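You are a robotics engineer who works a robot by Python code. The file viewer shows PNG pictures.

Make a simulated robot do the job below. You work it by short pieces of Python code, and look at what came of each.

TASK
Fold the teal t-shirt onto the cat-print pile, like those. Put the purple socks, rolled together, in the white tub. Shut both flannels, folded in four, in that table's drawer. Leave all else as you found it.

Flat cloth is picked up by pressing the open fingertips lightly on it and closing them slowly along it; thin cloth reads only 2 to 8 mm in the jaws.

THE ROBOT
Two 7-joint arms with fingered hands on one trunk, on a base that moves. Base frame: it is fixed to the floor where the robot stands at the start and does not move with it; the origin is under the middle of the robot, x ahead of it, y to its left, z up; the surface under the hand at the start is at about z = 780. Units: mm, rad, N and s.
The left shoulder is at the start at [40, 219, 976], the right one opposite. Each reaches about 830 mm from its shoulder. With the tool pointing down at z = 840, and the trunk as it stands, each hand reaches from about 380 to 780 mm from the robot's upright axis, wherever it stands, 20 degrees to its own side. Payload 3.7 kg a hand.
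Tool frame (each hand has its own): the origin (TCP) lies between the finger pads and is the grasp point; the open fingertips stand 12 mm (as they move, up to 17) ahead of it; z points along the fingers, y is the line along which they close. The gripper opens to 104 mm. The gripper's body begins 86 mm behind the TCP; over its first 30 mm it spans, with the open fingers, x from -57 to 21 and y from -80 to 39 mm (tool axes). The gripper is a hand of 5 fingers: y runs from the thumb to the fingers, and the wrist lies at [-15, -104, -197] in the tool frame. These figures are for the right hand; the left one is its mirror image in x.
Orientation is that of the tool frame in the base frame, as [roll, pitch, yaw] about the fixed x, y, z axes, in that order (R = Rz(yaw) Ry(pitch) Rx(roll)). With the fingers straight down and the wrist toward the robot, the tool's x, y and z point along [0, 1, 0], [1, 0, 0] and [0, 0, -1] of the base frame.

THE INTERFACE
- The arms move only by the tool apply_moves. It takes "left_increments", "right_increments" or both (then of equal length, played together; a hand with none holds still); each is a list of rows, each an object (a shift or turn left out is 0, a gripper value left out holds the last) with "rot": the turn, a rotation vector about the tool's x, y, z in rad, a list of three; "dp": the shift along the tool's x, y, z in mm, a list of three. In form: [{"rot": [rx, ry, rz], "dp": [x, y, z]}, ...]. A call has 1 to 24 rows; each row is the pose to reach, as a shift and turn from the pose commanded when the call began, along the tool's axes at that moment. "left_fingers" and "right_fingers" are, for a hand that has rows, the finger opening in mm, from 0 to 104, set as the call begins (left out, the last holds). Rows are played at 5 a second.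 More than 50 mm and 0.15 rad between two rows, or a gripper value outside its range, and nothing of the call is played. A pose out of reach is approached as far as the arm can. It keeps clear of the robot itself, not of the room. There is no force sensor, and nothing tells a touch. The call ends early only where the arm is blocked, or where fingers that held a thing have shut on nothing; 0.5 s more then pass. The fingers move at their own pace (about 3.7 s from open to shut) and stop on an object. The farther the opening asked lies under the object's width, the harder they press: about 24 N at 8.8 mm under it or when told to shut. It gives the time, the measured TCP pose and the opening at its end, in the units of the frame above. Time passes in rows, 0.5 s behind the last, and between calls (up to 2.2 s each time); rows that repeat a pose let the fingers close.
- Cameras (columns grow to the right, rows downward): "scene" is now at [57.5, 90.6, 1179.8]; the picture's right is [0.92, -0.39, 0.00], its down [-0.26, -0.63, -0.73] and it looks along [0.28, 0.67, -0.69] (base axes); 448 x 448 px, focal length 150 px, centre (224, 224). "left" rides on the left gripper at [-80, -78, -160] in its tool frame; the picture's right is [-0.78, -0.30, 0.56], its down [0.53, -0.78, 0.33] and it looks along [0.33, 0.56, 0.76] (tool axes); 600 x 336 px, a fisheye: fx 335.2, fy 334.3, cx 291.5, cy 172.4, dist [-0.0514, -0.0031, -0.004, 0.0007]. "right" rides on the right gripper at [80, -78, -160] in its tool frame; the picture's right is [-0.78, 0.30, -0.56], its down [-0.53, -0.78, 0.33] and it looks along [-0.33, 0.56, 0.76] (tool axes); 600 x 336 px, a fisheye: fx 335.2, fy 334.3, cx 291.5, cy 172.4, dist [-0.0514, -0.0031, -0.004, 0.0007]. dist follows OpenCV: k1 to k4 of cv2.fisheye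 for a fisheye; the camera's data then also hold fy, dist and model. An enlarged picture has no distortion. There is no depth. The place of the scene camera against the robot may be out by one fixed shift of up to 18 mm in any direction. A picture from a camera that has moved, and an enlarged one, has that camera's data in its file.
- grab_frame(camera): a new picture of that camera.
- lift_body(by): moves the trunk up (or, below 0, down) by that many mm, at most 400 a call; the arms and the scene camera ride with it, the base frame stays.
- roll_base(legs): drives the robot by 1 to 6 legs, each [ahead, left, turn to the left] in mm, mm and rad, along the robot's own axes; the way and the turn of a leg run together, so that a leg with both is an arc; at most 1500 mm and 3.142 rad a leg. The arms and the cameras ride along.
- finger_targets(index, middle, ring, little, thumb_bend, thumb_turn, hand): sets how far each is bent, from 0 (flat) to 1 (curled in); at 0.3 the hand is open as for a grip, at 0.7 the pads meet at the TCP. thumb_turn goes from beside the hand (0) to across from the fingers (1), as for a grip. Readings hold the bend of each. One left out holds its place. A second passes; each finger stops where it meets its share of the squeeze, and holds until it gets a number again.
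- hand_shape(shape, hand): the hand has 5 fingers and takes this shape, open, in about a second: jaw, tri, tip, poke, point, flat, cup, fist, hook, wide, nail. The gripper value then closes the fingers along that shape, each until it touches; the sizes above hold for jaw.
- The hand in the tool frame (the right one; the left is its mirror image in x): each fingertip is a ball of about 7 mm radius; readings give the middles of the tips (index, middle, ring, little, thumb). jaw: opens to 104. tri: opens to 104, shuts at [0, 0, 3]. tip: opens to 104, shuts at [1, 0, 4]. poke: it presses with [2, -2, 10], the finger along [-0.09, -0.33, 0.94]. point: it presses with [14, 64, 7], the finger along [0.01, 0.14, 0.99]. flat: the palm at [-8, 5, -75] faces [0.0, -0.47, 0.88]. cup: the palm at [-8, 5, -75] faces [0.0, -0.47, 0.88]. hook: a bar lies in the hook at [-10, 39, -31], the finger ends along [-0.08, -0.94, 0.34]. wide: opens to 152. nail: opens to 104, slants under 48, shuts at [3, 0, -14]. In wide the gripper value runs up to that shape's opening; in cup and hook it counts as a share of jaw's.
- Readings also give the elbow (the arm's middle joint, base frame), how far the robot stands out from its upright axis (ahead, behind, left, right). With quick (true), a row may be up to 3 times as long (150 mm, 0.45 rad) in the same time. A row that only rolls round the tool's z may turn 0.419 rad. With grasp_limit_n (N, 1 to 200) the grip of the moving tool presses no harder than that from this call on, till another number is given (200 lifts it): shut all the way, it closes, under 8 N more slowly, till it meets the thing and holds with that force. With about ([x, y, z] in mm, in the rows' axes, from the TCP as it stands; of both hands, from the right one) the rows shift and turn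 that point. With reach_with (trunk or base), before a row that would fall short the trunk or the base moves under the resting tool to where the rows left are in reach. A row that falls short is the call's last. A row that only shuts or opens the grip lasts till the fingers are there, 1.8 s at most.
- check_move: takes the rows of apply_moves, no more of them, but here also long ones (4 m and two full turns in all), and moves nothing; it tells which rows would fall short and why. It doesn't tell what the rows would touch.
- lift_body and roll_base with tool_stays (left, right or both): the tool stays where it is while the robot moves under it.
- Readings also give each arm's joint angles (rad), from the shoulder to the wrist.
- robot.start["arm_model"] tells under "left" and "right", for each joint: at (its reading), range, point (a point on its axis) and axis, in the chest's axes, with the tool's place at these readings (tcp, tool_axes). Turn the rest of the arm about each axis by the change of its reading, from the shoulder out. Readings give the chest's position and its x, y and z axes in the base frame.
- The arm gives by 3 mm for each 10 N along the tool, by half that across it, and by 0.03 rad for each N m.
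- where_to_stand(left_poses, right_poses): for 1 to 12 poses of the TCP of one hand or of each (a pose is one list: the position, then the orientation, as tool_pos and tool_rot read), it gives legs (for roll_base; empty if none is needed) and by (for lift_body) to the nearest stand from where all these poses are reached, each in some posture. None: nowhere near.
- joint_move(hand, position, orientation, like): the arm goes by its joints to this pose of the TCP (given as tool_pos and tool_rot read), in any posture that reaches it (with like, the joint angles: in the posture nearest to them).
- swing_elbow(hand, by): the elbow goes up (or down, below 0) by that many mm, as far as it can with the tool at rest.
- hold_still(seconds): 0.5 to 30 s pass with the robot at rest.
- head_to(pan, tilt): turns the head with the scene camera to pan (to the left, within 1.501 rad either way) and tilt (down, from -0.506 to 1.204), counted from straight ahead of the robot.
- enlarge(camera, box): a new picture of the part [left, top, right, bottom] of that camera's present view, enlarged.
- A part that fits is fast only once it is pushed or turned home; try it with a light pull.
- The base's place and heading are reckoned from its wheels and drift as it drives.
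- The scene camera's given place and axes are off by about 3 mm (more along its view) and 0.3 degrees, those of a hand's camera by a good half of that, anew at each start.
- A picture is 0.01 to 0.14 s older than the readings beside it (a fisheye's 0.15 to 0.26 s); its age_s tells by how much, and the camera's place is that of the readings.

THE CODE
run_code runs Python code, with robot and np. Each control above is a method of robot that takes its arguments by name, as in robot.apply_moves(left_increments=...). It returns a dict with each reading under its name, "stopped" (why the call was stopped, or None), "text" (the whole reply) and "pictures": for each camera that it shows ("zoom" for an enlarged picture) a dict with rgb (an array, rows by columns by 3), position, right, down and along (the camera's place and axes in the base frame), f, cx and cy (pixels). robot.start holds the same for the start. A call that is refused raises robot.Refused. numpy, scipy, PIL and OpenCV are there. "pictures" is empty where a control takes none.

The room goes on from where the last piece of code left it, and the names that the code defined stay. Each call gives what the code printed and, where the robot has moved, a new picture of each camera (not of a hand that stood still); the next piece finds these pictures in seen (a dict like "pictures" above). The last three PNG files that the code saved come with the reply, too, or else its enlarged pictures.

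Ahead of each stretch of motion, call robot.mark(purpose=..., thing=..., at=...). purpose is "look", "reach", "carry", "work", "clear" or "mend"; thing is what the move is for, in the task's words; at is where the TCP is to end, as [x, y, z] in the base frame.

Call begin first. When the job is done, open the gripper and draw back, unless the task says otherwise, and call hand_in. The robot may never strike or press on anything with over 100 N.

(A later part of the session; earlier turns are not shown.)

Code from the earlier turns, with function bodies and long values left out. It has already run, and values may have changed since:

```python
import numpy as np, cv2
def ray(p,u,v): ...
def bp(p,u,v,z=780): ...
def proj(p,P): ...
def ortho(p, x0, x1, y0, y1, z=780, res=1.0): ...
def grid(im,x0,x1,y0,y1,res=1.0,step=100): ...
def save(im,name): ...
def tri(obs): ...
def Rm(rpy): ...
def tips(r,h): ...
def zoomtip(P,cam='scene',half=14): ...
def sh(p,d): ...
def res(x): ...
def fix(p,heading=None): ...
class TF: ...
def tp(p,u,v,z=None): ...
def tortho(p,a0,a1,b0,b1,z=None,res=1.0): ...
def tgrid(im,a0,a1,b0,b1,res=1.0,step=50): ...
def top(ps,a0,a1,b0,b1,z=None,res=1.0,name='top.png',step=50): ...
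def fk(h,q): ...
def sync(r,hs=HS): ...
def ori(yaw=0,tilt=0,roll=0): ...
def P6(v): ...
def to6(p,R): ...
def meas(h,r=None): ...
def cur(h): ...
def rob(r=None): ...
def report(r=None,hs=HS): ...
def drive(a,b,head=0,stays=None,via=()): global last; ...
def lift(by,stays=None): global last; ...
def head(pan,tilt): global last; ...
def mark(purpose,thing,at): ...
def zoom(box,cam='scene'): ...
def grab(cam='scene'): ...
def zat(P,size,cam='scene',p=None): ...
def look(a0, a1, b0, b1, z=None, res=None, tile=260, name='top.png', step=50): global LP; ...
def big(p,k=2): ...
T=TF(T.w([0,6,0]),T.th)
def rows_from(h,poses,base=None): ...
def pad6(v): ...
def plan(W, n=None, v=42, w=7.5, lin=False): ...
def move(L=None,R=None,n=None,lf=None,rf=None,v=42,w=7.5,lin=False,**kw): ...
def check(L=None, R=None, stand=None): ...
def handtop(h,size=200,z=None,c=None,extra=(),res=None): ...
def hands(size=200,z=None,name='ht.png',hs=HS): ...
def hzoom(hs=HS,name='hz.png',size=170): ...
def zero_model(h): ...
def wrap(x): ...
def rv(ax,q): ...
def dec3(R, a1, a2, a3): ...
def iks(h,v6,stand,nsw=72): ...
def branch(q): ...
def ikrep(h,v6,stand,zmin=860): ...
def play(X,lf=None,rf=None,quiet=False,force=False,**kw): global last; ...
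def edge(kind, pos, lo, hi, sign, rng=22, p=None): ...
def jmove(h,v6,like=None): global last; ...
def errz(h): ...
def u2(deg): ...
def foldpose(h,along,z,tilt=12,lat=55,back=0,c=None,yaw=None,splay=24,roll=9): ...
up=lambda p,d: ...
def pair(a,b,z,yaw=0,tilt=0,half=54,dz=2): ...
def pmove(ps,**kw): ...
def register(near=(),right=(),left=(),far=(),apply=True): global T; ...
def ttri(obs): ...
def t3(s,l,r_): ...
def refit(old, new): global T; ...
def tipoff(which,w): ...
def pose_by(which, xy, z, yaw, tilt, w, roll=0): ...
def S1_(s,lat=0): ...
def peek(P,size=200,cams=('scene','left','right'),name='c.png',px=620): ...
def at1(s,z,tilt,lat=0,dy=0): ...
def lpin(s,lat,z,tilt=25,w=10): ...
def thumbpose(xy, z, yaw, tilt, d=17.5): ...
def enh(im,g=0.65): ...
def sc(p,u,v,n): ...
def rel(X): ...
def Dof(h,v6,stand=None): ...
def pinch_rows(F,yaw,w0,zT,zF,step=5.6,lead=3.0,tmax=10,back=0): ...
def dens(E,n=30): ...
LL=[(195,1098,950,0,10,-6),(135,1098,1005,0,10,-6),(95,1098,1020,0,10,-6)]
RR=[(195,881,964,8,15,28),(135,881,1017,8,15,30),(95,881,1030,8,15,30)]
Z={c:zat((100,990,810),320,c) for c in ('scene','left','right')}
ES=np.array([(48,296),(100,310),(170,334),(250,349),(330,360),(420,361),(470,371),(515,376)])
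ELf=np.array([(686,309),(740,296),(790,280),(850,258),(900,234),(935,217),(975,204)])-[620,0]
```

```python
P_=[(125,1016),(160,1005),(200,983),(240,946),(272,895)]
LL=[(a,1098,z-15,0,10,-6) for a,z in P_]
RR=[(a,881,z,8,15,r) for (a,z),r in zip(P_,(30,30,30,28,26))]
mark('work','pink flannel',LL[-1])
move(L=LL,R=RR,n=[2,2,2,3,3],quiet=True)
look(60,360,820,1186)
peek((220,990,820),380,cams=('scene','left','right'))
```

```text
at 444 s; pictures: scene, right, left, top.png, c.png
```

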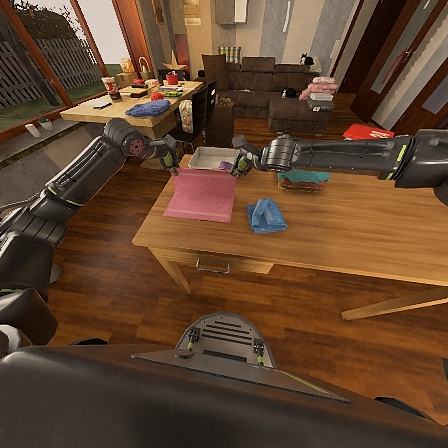

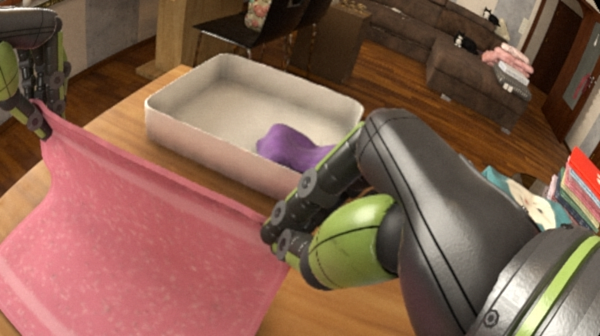

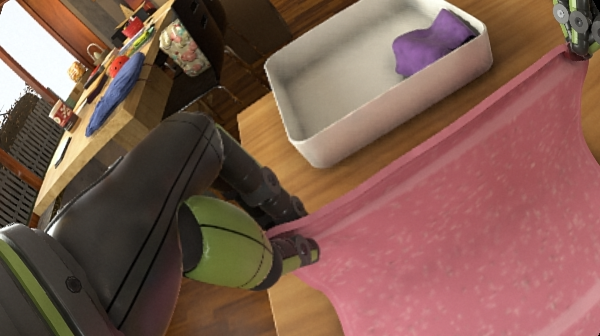

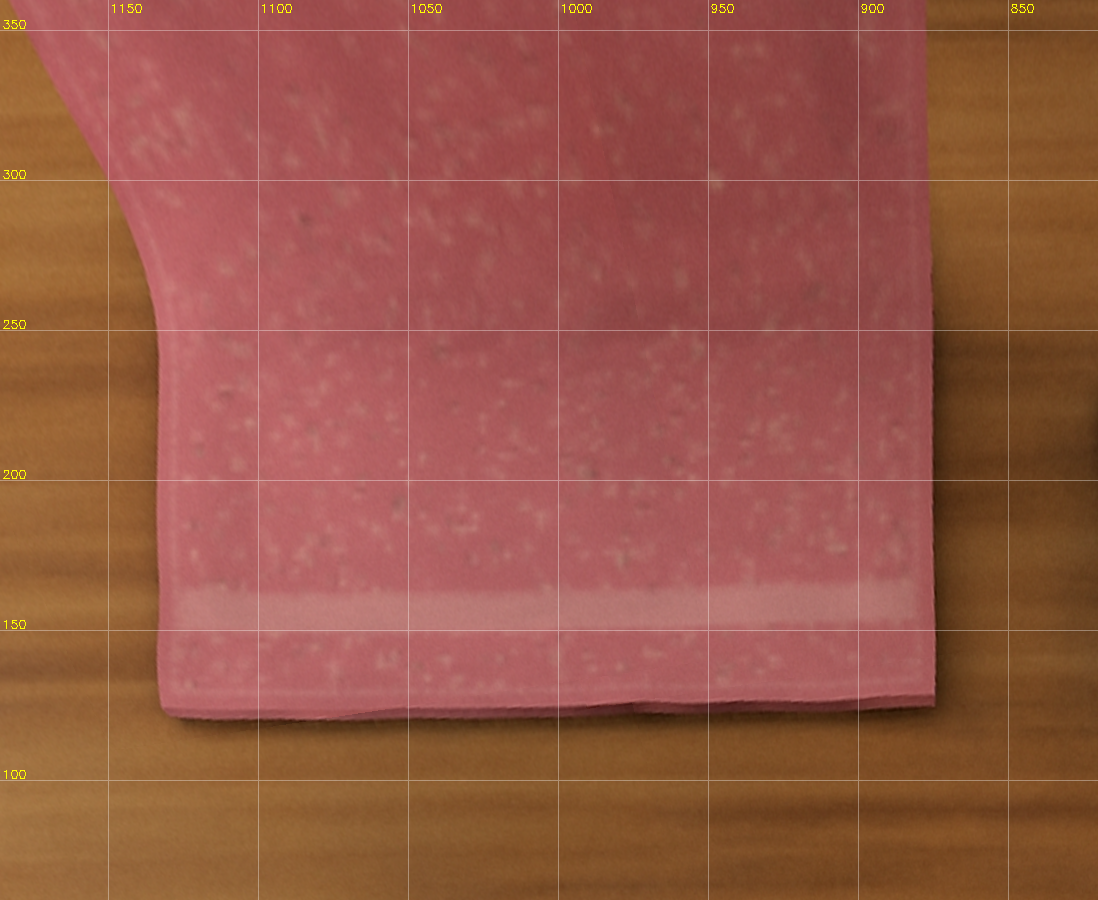

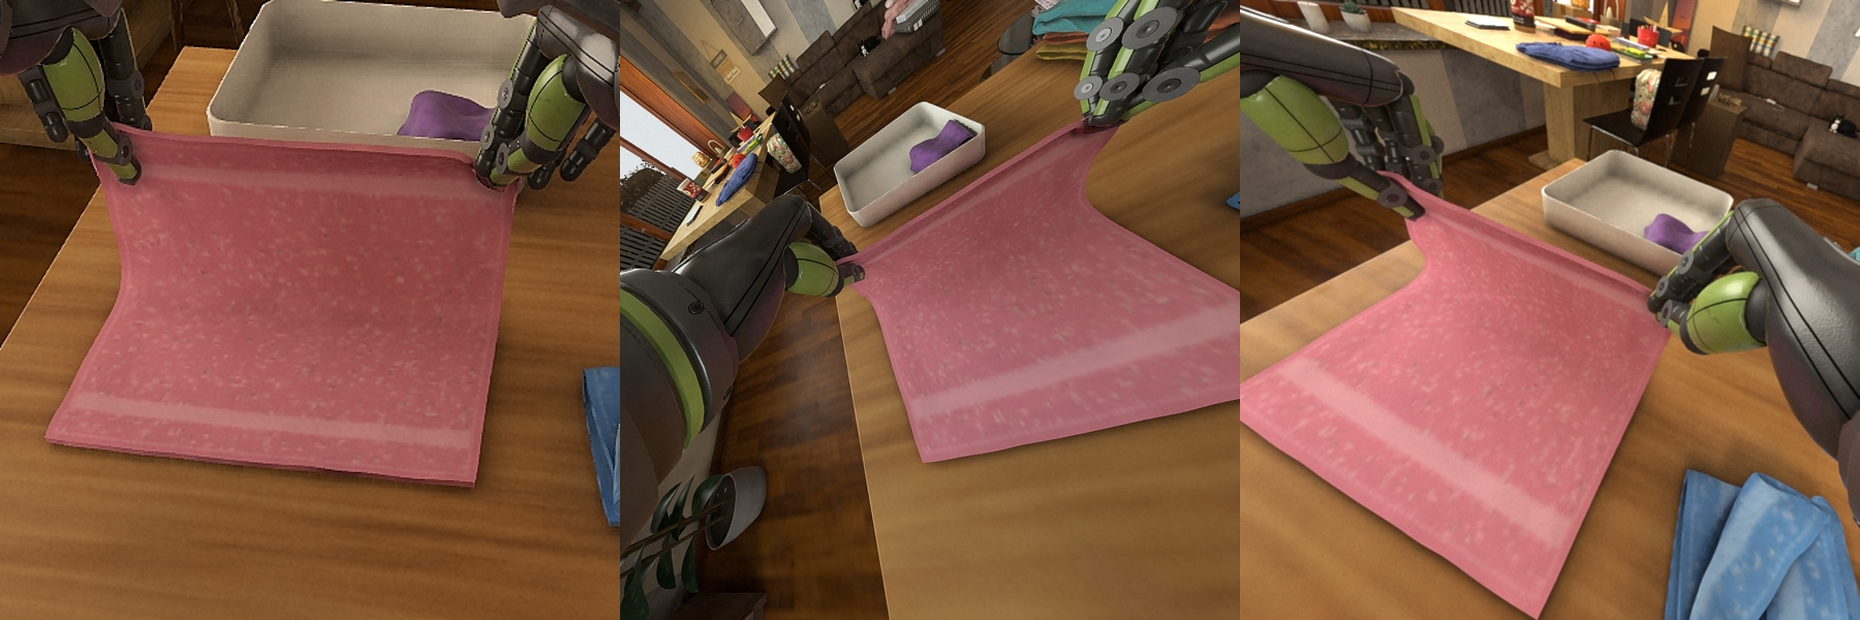

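```python
RR=[(240,884,890,12,15,24),(205,884,878,20,16,18),(176,884,850,27,16,11),(165,884,822,31,16,6)]
LL=[(240,1103,875,0,11,-6),(208,1106,864,0,13,-6),(184,1107,840,0,15,-5),(176,1107,818,0,16,-4)]
mark('work','pink flannel',LL[-1])
move(L=LL,R=RR,n=[2,3,3,3],quiet=True)
report()
look(60,360,820,1186,z=788)
peek((190,990,800),380,cams=('scene','left','right'))
```

```text
t 447.2 stopped None robot [-339.5  829.6    0.1 1024.4]
  left meas [ 175.3 1106.2  818.2   -0.2   16.1   -4. ] err [-0.7 -0.8  0.2 -0.2  0.1  0. ] w 0.0 elbow [-192. 1333.  936.]
     q [0.778, 1.164, -0.803, 2.122, 0.66, -1.07, 0.96] bend [0.69, 0.71, 0.72, 0.72, 0.7, 1.0]
     tips [[179.7, 1099.4, 815.6], [178.8, 1115.4, 814.4], [175.5, 1134.0, 816.5], [174.7, 1149.7, 827.9], [166.0, 1105.3, 810.9]]
  right meas [164.5 883.5 823.7  31.3  16.2   5.9] err [-0.5 -0.5  1.7  0.3  0.2 -0.1] w 0.0 elbow [  -8.  510. 1104.]
     q [1.866, 0.37, -2.058, 1.901, 0.637, -0.689, 1.628] bend [0.72, 0.67, 0.72, 0.72, 0.73, 1.0]
     tips [[159.8, 887.2, 821.3], [178.0, 879.0, 819.5], [179.5, 860.1, 821.1], [186.9, 846.5, 830.9], [163.7, 880.6, 820.0]]
at 447 s; pictures: scene, right, left, top.png, c.png
```

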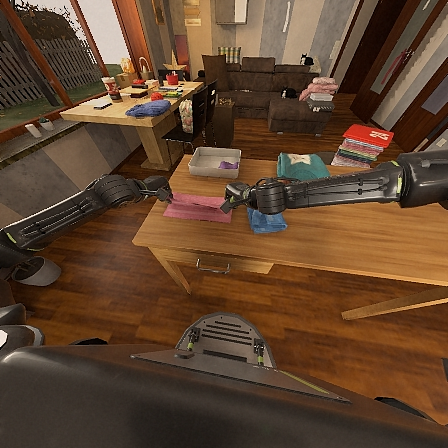

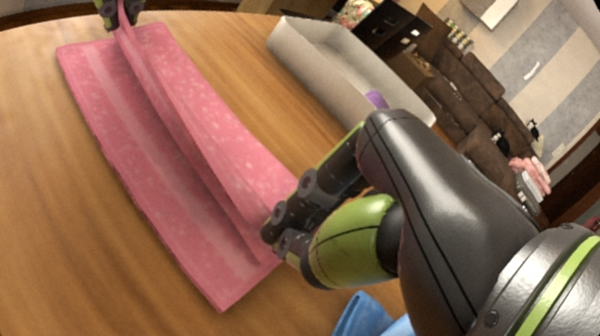

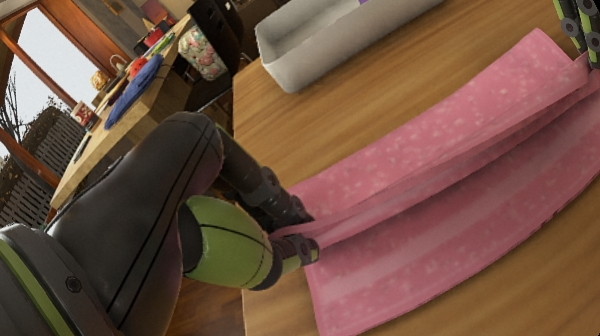

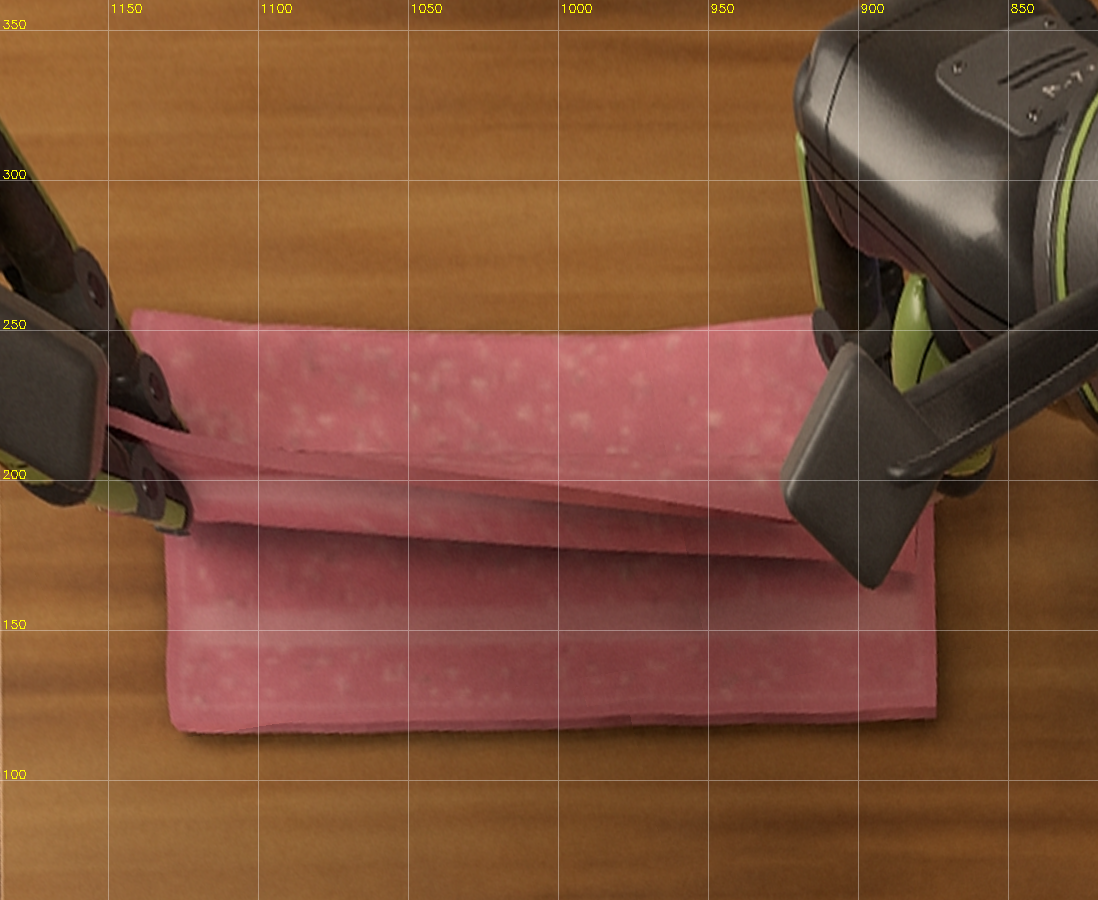

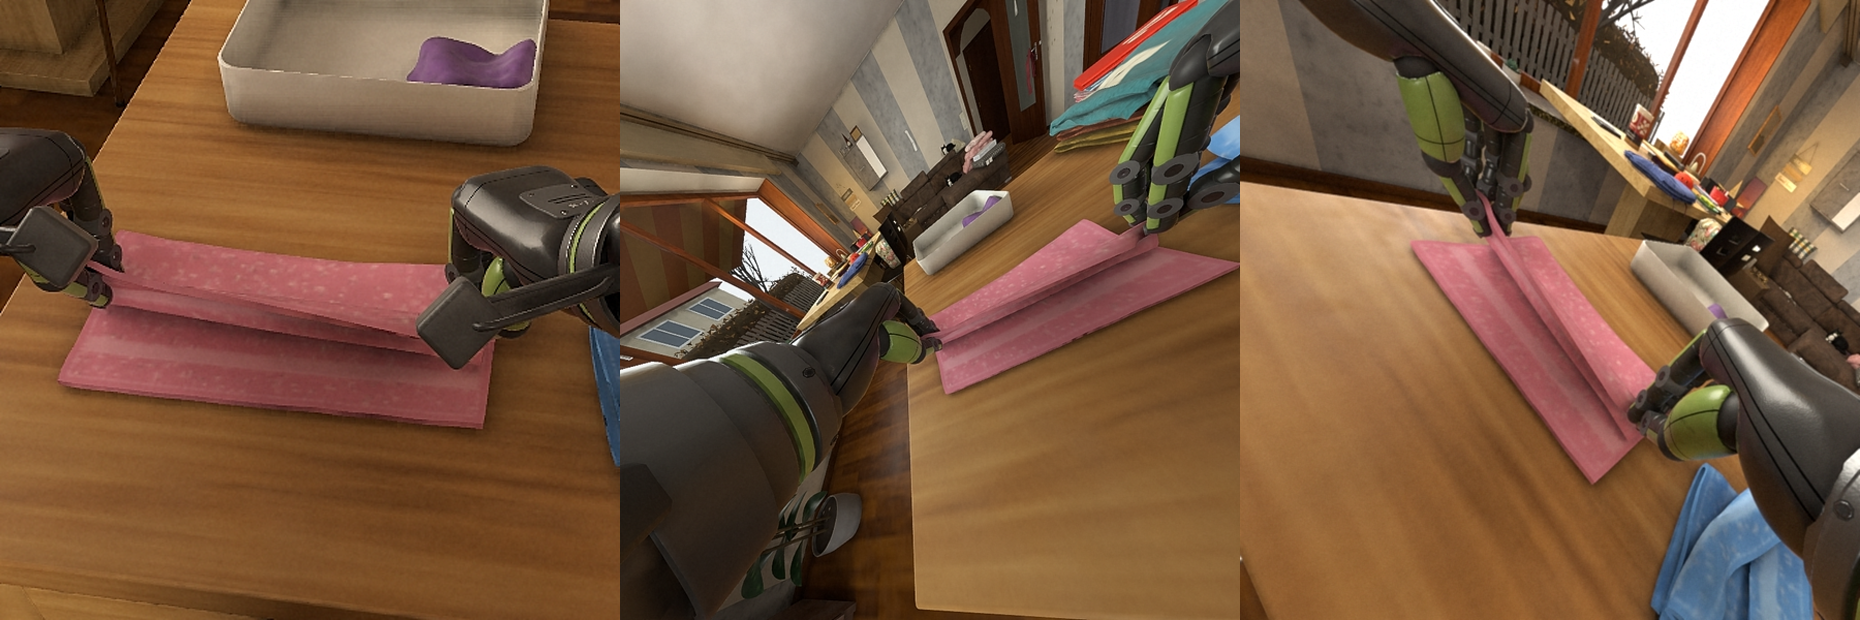

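```python
ZA={'sR':zat((185,880,800),190,'scene'),'lR':zat((185,880,800),190,'left'),'rR':zat((185,880,800),190,'right'),
    'sL':zat((185,1120,800),190,'scene'),'rL':zat((185,1120,800),190,'right'),'lL':zat((185,1120,800),190,'left')}
ks=list(ZA)
save(np.vstack([np.hstack([cv2.resize(ZA[k]['rgb'],(620,620),interpolation=cv2.INTER_CUBIC) for k in ks[i:i+3]]) for i in (0,3)]),'c.png')
```

```text
at 447 s; pictures: c.png
```

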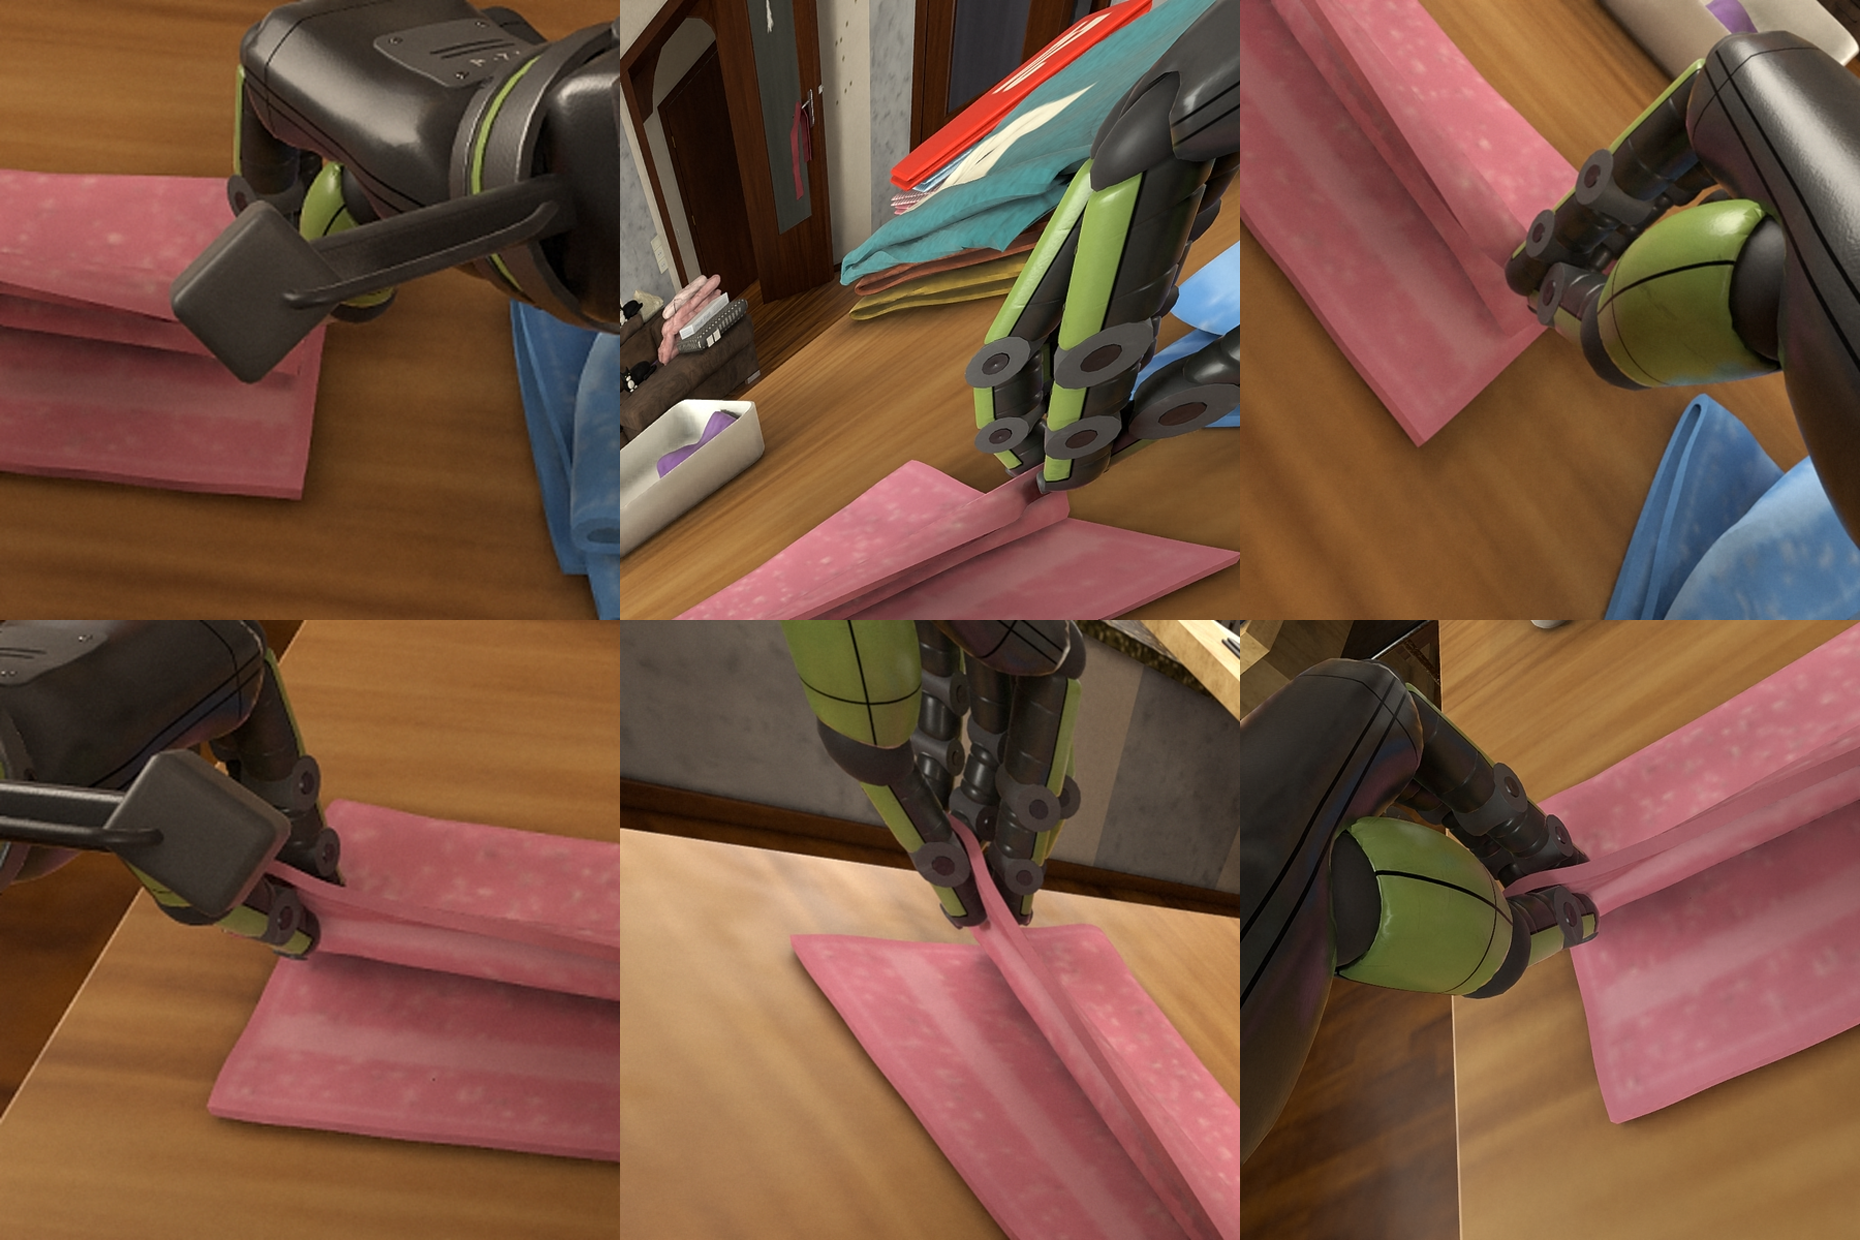

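```python
print('fold L',ttri([sc(ZA['sL'],335,801-620,620),sc(ZA['rL'],1093-620,926-620,620)]))
print('base L',ttri([sc(ZA['sL'],208,1110-620,620),sc(ZA['rL'],792-620,937-620,620),sc(ZA['lL'],1615-1240,1122-620,620)]))
print('base R',ttri([sc(ZA['sR'],302,492,620),sc(ZA['rR'],1420-1240,444,620),sc(ZA['lR'],1243-620,553,620)]))
for z in (790,795,800): print('fold R',tp(*sc(ZA['lR'],912-620,461,620),z))
print('hemtop L',ttri([sc(ZA['sL'],272,862-620,620),sc(ZA['rL'],955-620,818-620,620)]))
print('bend R',ttri([sc(ZA['lR'],1067-620,510,620),sc(ZA['sR'],297,372,620)]))
```

```text
fold L (array([ 230.3, 1127.1,  805.5]), array([3.9, 3.9]))
base L (array([ 112.7, 1120.4,  790.8]), array([4.8, 3.5, 3.7]))
base R (array([118.6, 871.7, 791.7]), array([2.4, 2.8, 0.7]))
fold R [250.2 858.8 790. ]
fold R [244.3 864.2 795. ]
fold R [238.4 869.6 800. ]
hemtop L (array([ 149.7, 1101.3,  853.8]), array([3.6, 3.6]))
bend R (array([158.1, 880.2, 801.1]), array([0.4, 0.4]))
at 447 s; pictures: none, as the robot has not moved
```

```python
def mirror_by(h,which,xy,z,yaw,tilt,w,roll=0):
    return pose_by(which,xy,z,yaw,tilt,w,roll)
L0=pose_by('F',(174,1107),796,0,12,0,-3); R0_=pose_by('F',(168,887),800,31,12,0,3)
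print(np.round(L0,1),np.round(R0_,1))
ws=[0,4,9.6,15,21,26,32,38,42,42]
ts=[12,9,6,4,2,1,0,0,0,0]
RL=[pose_by('F',(174,1107),795.5,0,t,w,-3) for w,t in zip(ws,ts)]
RRr=[pose_by('F',(168,887),799,31,t,w,3) for w,t in zip(ws,ts)]
print(np.round(RL,1)); print(np.round(RRr,1))
print([Dof('left',p) for p in RL[::3]])
check(L=[L0]+RL,R=[R0_]+RRr)
```

```text
[ 165.4 1107.2  797.8    0.    12.    -3. ] [160.8 882.4 801.8  31.   12.    3. ]
[[ 165.4 1107.2  797.3    0.    12.    -3. ]
 [ 163.6 1107.2  797.4    0.     9.    -3. ]
 [ 160.9 1107.2  797.6    0.     6.    -3. ]
 [ 158.3 1107.2  797.9    0.     4.    -3. ]
 [ 155.4 1107.2  798.3    0.     2.    -3. ]
 [ 152.9 1107.2  798.6    0.     1.    -3. ]
 [ 150.  1107.2  799.     0.     0.    -3. ]
 [ 147.  1107.2  799.     0.     0.    -3. ]
 [ 145.  1107.2  799.     0.     0.    -3. ]
 [ 145.  1107.2  799.     0.     0.    -3. ]]
[[160.8 882.4 800.8  31.   12.    3. ]
 [159.2 881.5 800.9  31.    9.    3. ]
 [156.9 880.1 801.1  31.    6.    3. ]
 [154.6 878.8 801.4  31.    4.    3. ]
 [152.1 877.3 801.8  31.    2.    3. ]
 [150.  876.  802.1  31.    1.    3. ]
 [147.5 874.5 802.5  31.    0.    3. ]
 [145.  872.9 802.5  31.    0.    3. ]
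 [143.2 871.9 802.5  31.    0.    3. ]
 [143.2 871.9 802.5  31.    0.    3. ]]
[338, 353, 357, 352]
every row is in reach
left fingertips at the last pose, as now bent (base frame): [[263.0, 906.0, 796.0], [256.0, 920.0, 795.0], [247.0, 936.0, 798.0], [243.0, 951.0, 809.0], [247.0, 905.0, 796.0]]
right fingertips at the last pose, as now bent (base frame): [[334.0, 691.0, 801.0], [354.0, 689.0, 796.0], [363.0, 673.0, 802.0], [375.0, 665.0, 813.0], [341.0, 686.0, 801.0]]
at 447 s; pictures: scene
```

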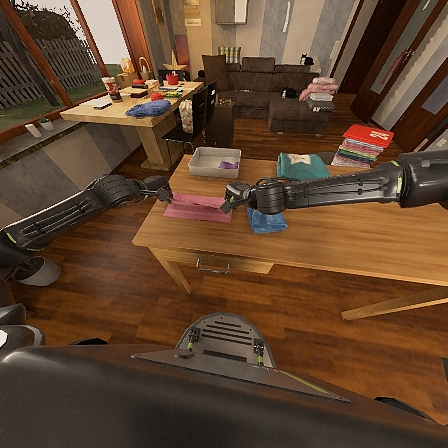

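```python
L0=pose_by('F',(178,1107),796,0,12,0,-3)
RL=[pose_by('F',(a,1107),795.5,0,t,w,-3) for w,t,a in zip(ws,ts,np.linspace(178,174,10))]
mark('work','pink flannel',L0)
move(L=[L0],R=[R0_],n=[3],quiet=True)
mark('clear','pink flannel',RL[-1])
move(L=RL,R=RRr,n=[1]*len(RL),lin=True,lf=42,rf=42,grasp_limit_n=200,quiet=True)
report()
peek((170,990,800),340,cams=('scene','left','right'))
```

```text
t 451.3 stopped None robot [-339.5  829.6    0.1 1024.3]
  left meas [ 145.1 1106.8  799.7   -0.2    0.3   -3. ] err [ 0.1 -0.4  0.7 -0.2  0.3  0. ] w 42.3 elbow [-173. 1326.  937.]
     q [0.874, 1.115, -0.826, 2.061, 0.92, -1.306, 0.838] bend [0.54, 0.54, 0.54, 0.54, 0.54, 1.0]
     tips [[172.6, 1100.8, 796.4], [173.0, 1117.7, 795.0], [174.6, 1132.7, 798.3], [175.2, 1149.8, 809.7], [115.9, 1106.9, 796.6]]
  right meas [144.1 871.6 803.   31.   -0.    3. ] err [ 0.9 -0.3  0.5  0.  -0.  -0. ] w 41.9 elbow [ -13.  555. 1150.]
     q [2.018, 0.223, -2.192, 1.799, 1.201, -0.627, 1.333] bend [0.54, 0.53, 0.54, 0.54, 0.53, 1.0]
     tips [[164.7, 891.2, 799.5], [174.8, 877.3, 797.9], [183.0, 861.7, 801.1], [193.0, 850.1, 812.6], [119.0, 856.8, 800.3]]
at 451 s; pictures: scene, right, left, c.png
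```

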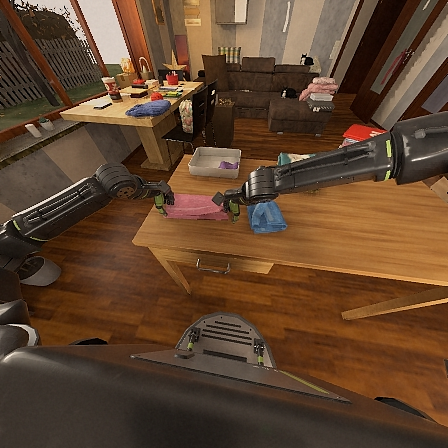

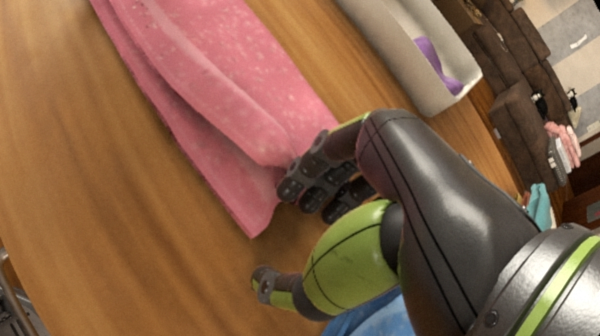

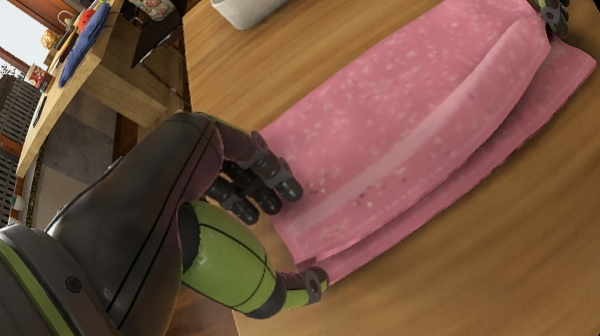

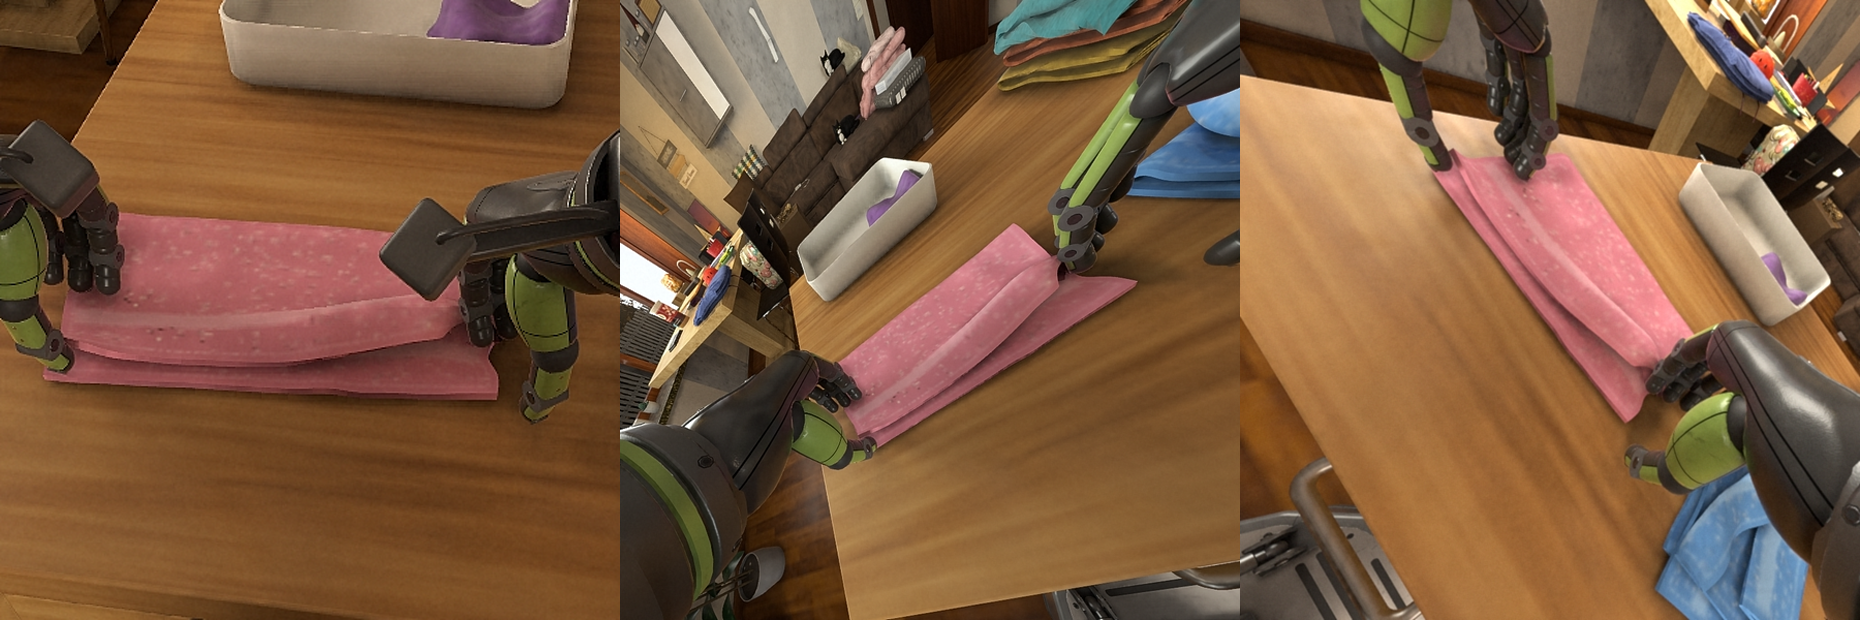

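```python
peek((165,890,795),120,cams=('scene','left','right'))
```

```text
at 451 s; pictures: c.png
```

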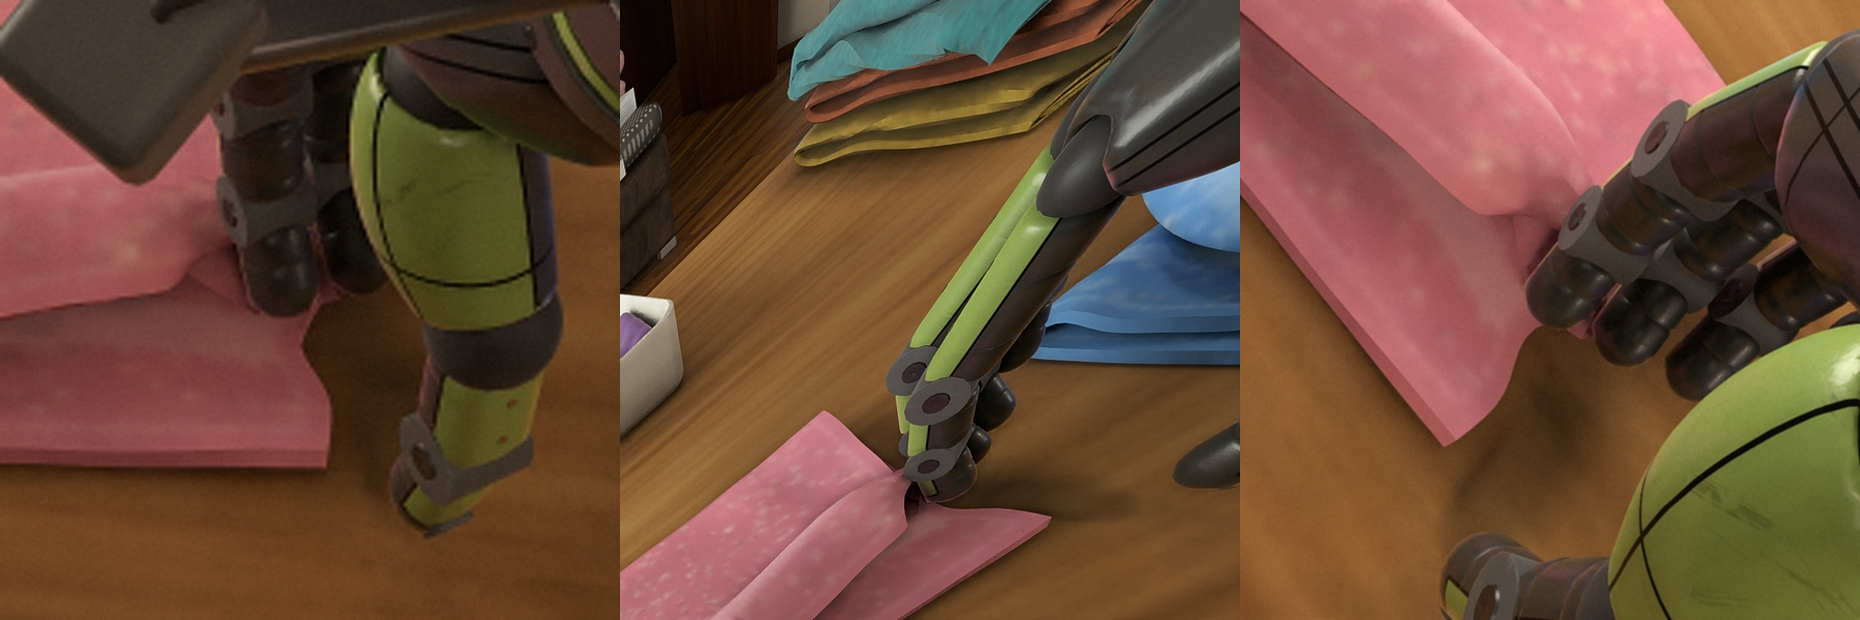

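```python
l=cur('left'); r=cur('right')
LL=[(l[0]-3,l[1],l[2]+25,0,0,-3),(l[0]-25,l[1]+10,880,0,8,-3)]
RR=[(r[0]-6,r[1]-2,r[2]+22,31,0,3),(r[0]-35,r[1]-35,885,36,8,3)]
mark('clear','pink flannel',LL[-1])
move(L=LL,R=RR,n=[3,3],quiet=True)
look(60,320,640,1186,z=788)
peek((170,990,800),340,cams=('scene','left','right'))
```

```text
at 453 s; pictures: scene, right, left, top.png, c.png
```

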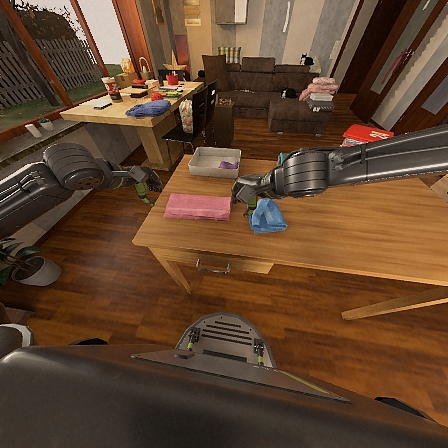

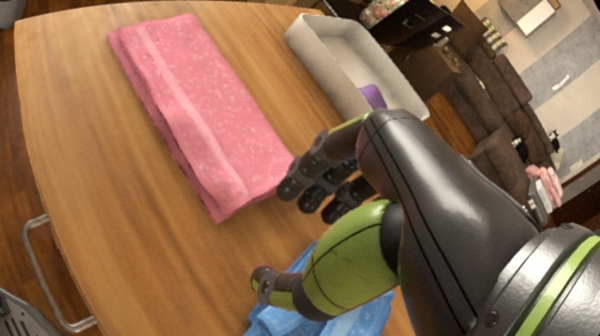

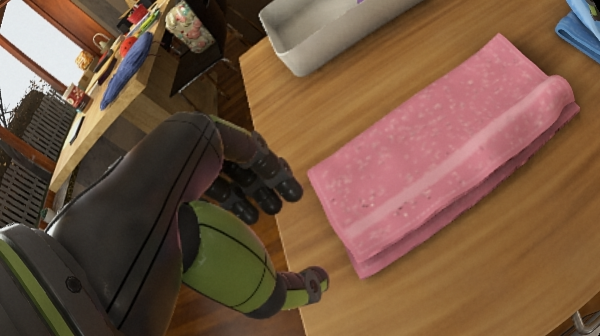

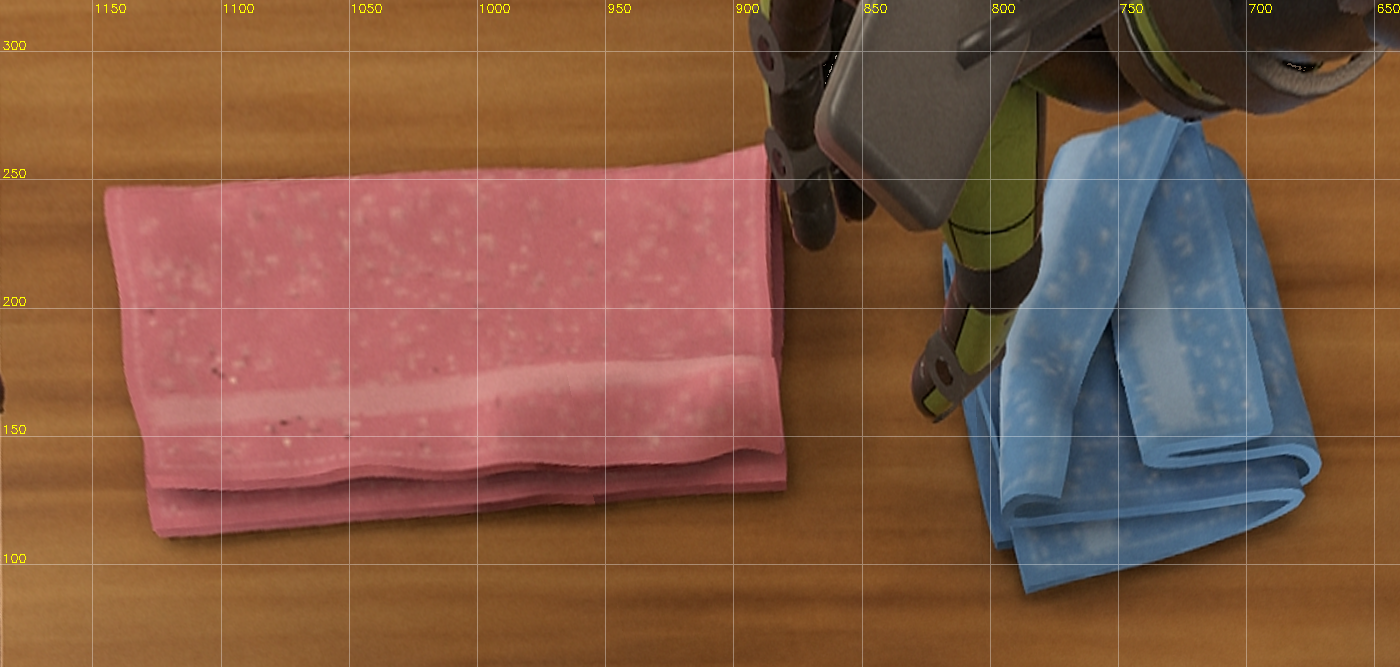

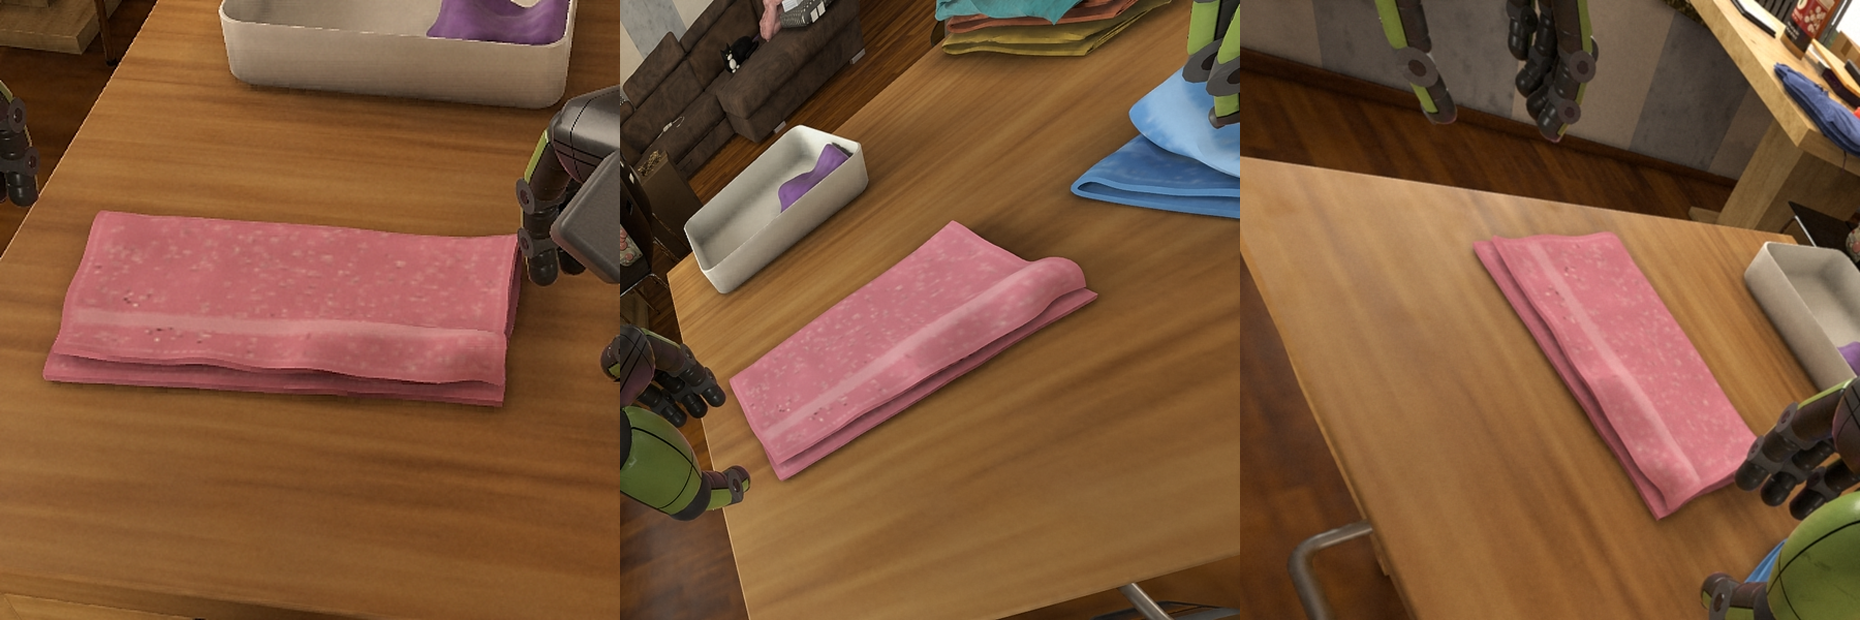

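```python
Rp=(188,682,862,103,8,0)
ikrep('right',Rp,rob()); ikrep('right',(188,682,800,103,20,0),rob())
mark('reach','blue flannel',Rp)
move(R=[(150,755,885,70,8,2),Rp],n=[5,5],quiet=True)
report(hs=('right',))
peek((180,720,800),220,cams=('scene','left','right'))
```

```text
right [188, 682, 862, 103, 8, 0] D=534  | N+ m=0.69 q=[1.8, 0.6, -1.9, 1.1, -0.6, 1.3, 1.7] | N- m=0.56 q=[1.5, 0.6, -1.4, 1.1, 2.2, -1.4, -1.3]
right [188, 682, 800, 103, 20, 0] D=551  | N+ m=0.68 q=[1.6, 0.6, -1.9, 1.0, -0.4, 1.3, 1.4] | N- m=0.54 q=[1.3, 0.6, -1.2, 1.0, 2.3, -1.5, -1.5]
t 455.8 stopped None robot [-339.5  829.6    0.1 1024.3]
  right meas [188.  681.3 862.8 102.9   8.2  -0.1] err [-0.  -0.7  0.8 -0.1  0.2 -0.1] w 42.3 elbow [ -37.  433. 1045.]
     q [1.653, 0.648, -1.656, 1.152, 2.416, -1.37, -1.384] bend [0.54, 0.54, 0.54, 0.54, 0.53, 1.0]
     tips [[175.9, 707.2, 863.0], [192.1, 711.2, 864.1], [209.6, 715.0, 866.5], [223.4, 719.0, 879.1], [194.2, 653.5, 855.9]]
at 456 s; pictures: scene, right, c.png
```

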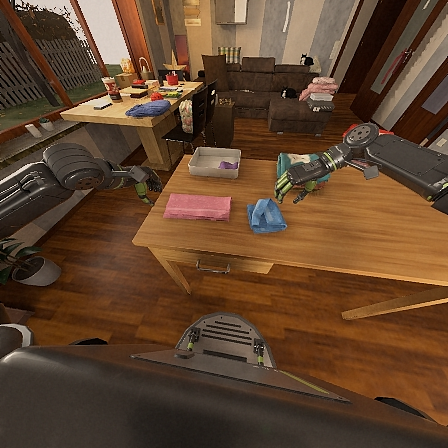

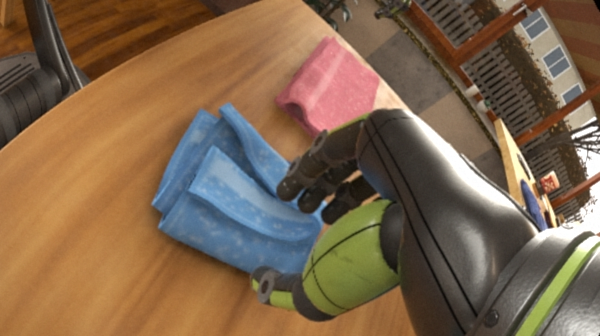

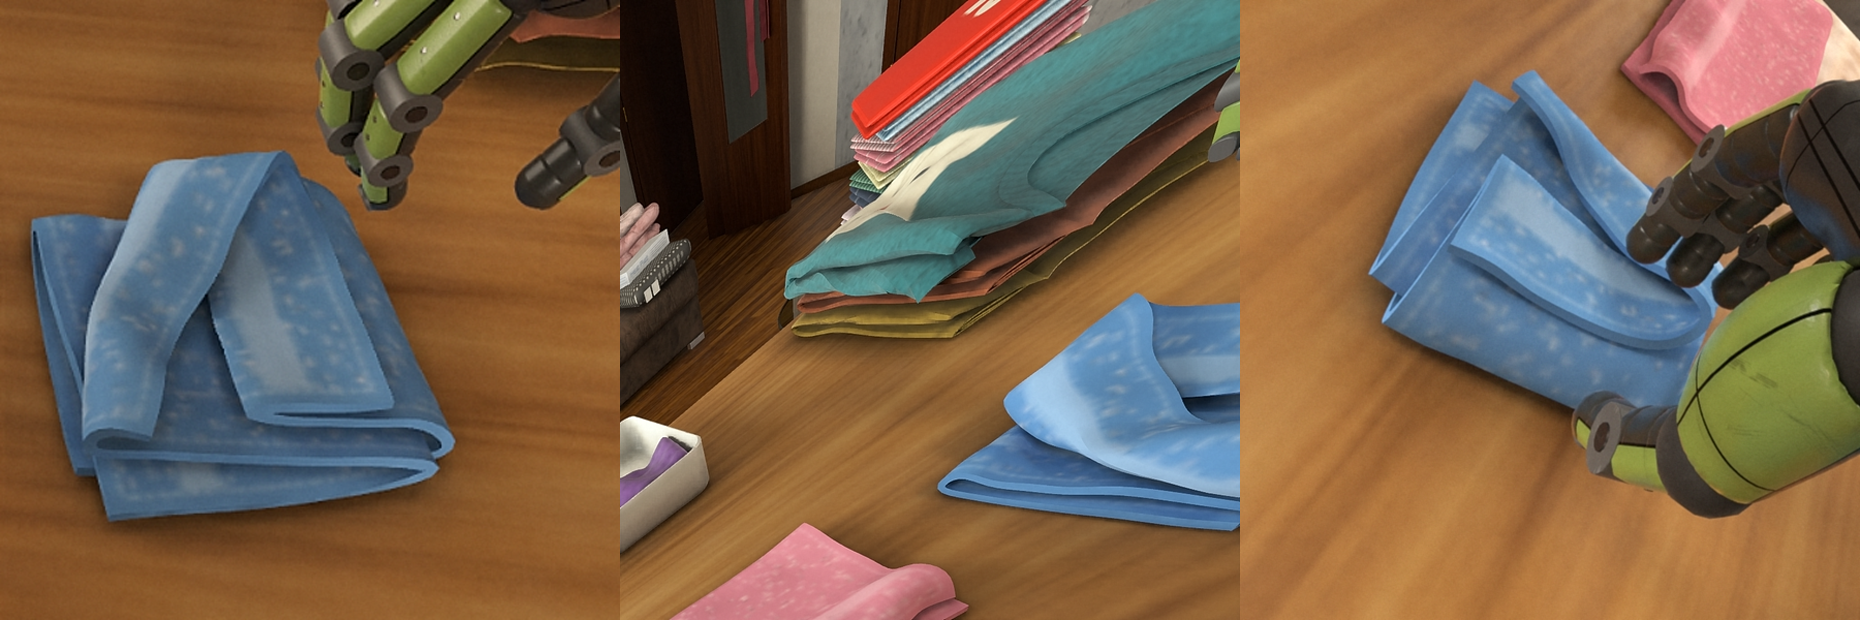

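```python
Z={c:zat((180,715,800),190,c) for c in ('scene','right')}
save(np.hstack([cv2.resize(Z[c]['rgb'],(900,900),interpolation=cv2.INTER_CUBIC) for c in Z]),'c.png')
print(T.t(Z['right']['position']))
```

```text
[ 132.59413171  566.01289348 1009.9       ]
at 456 s; pictures: c.png
```

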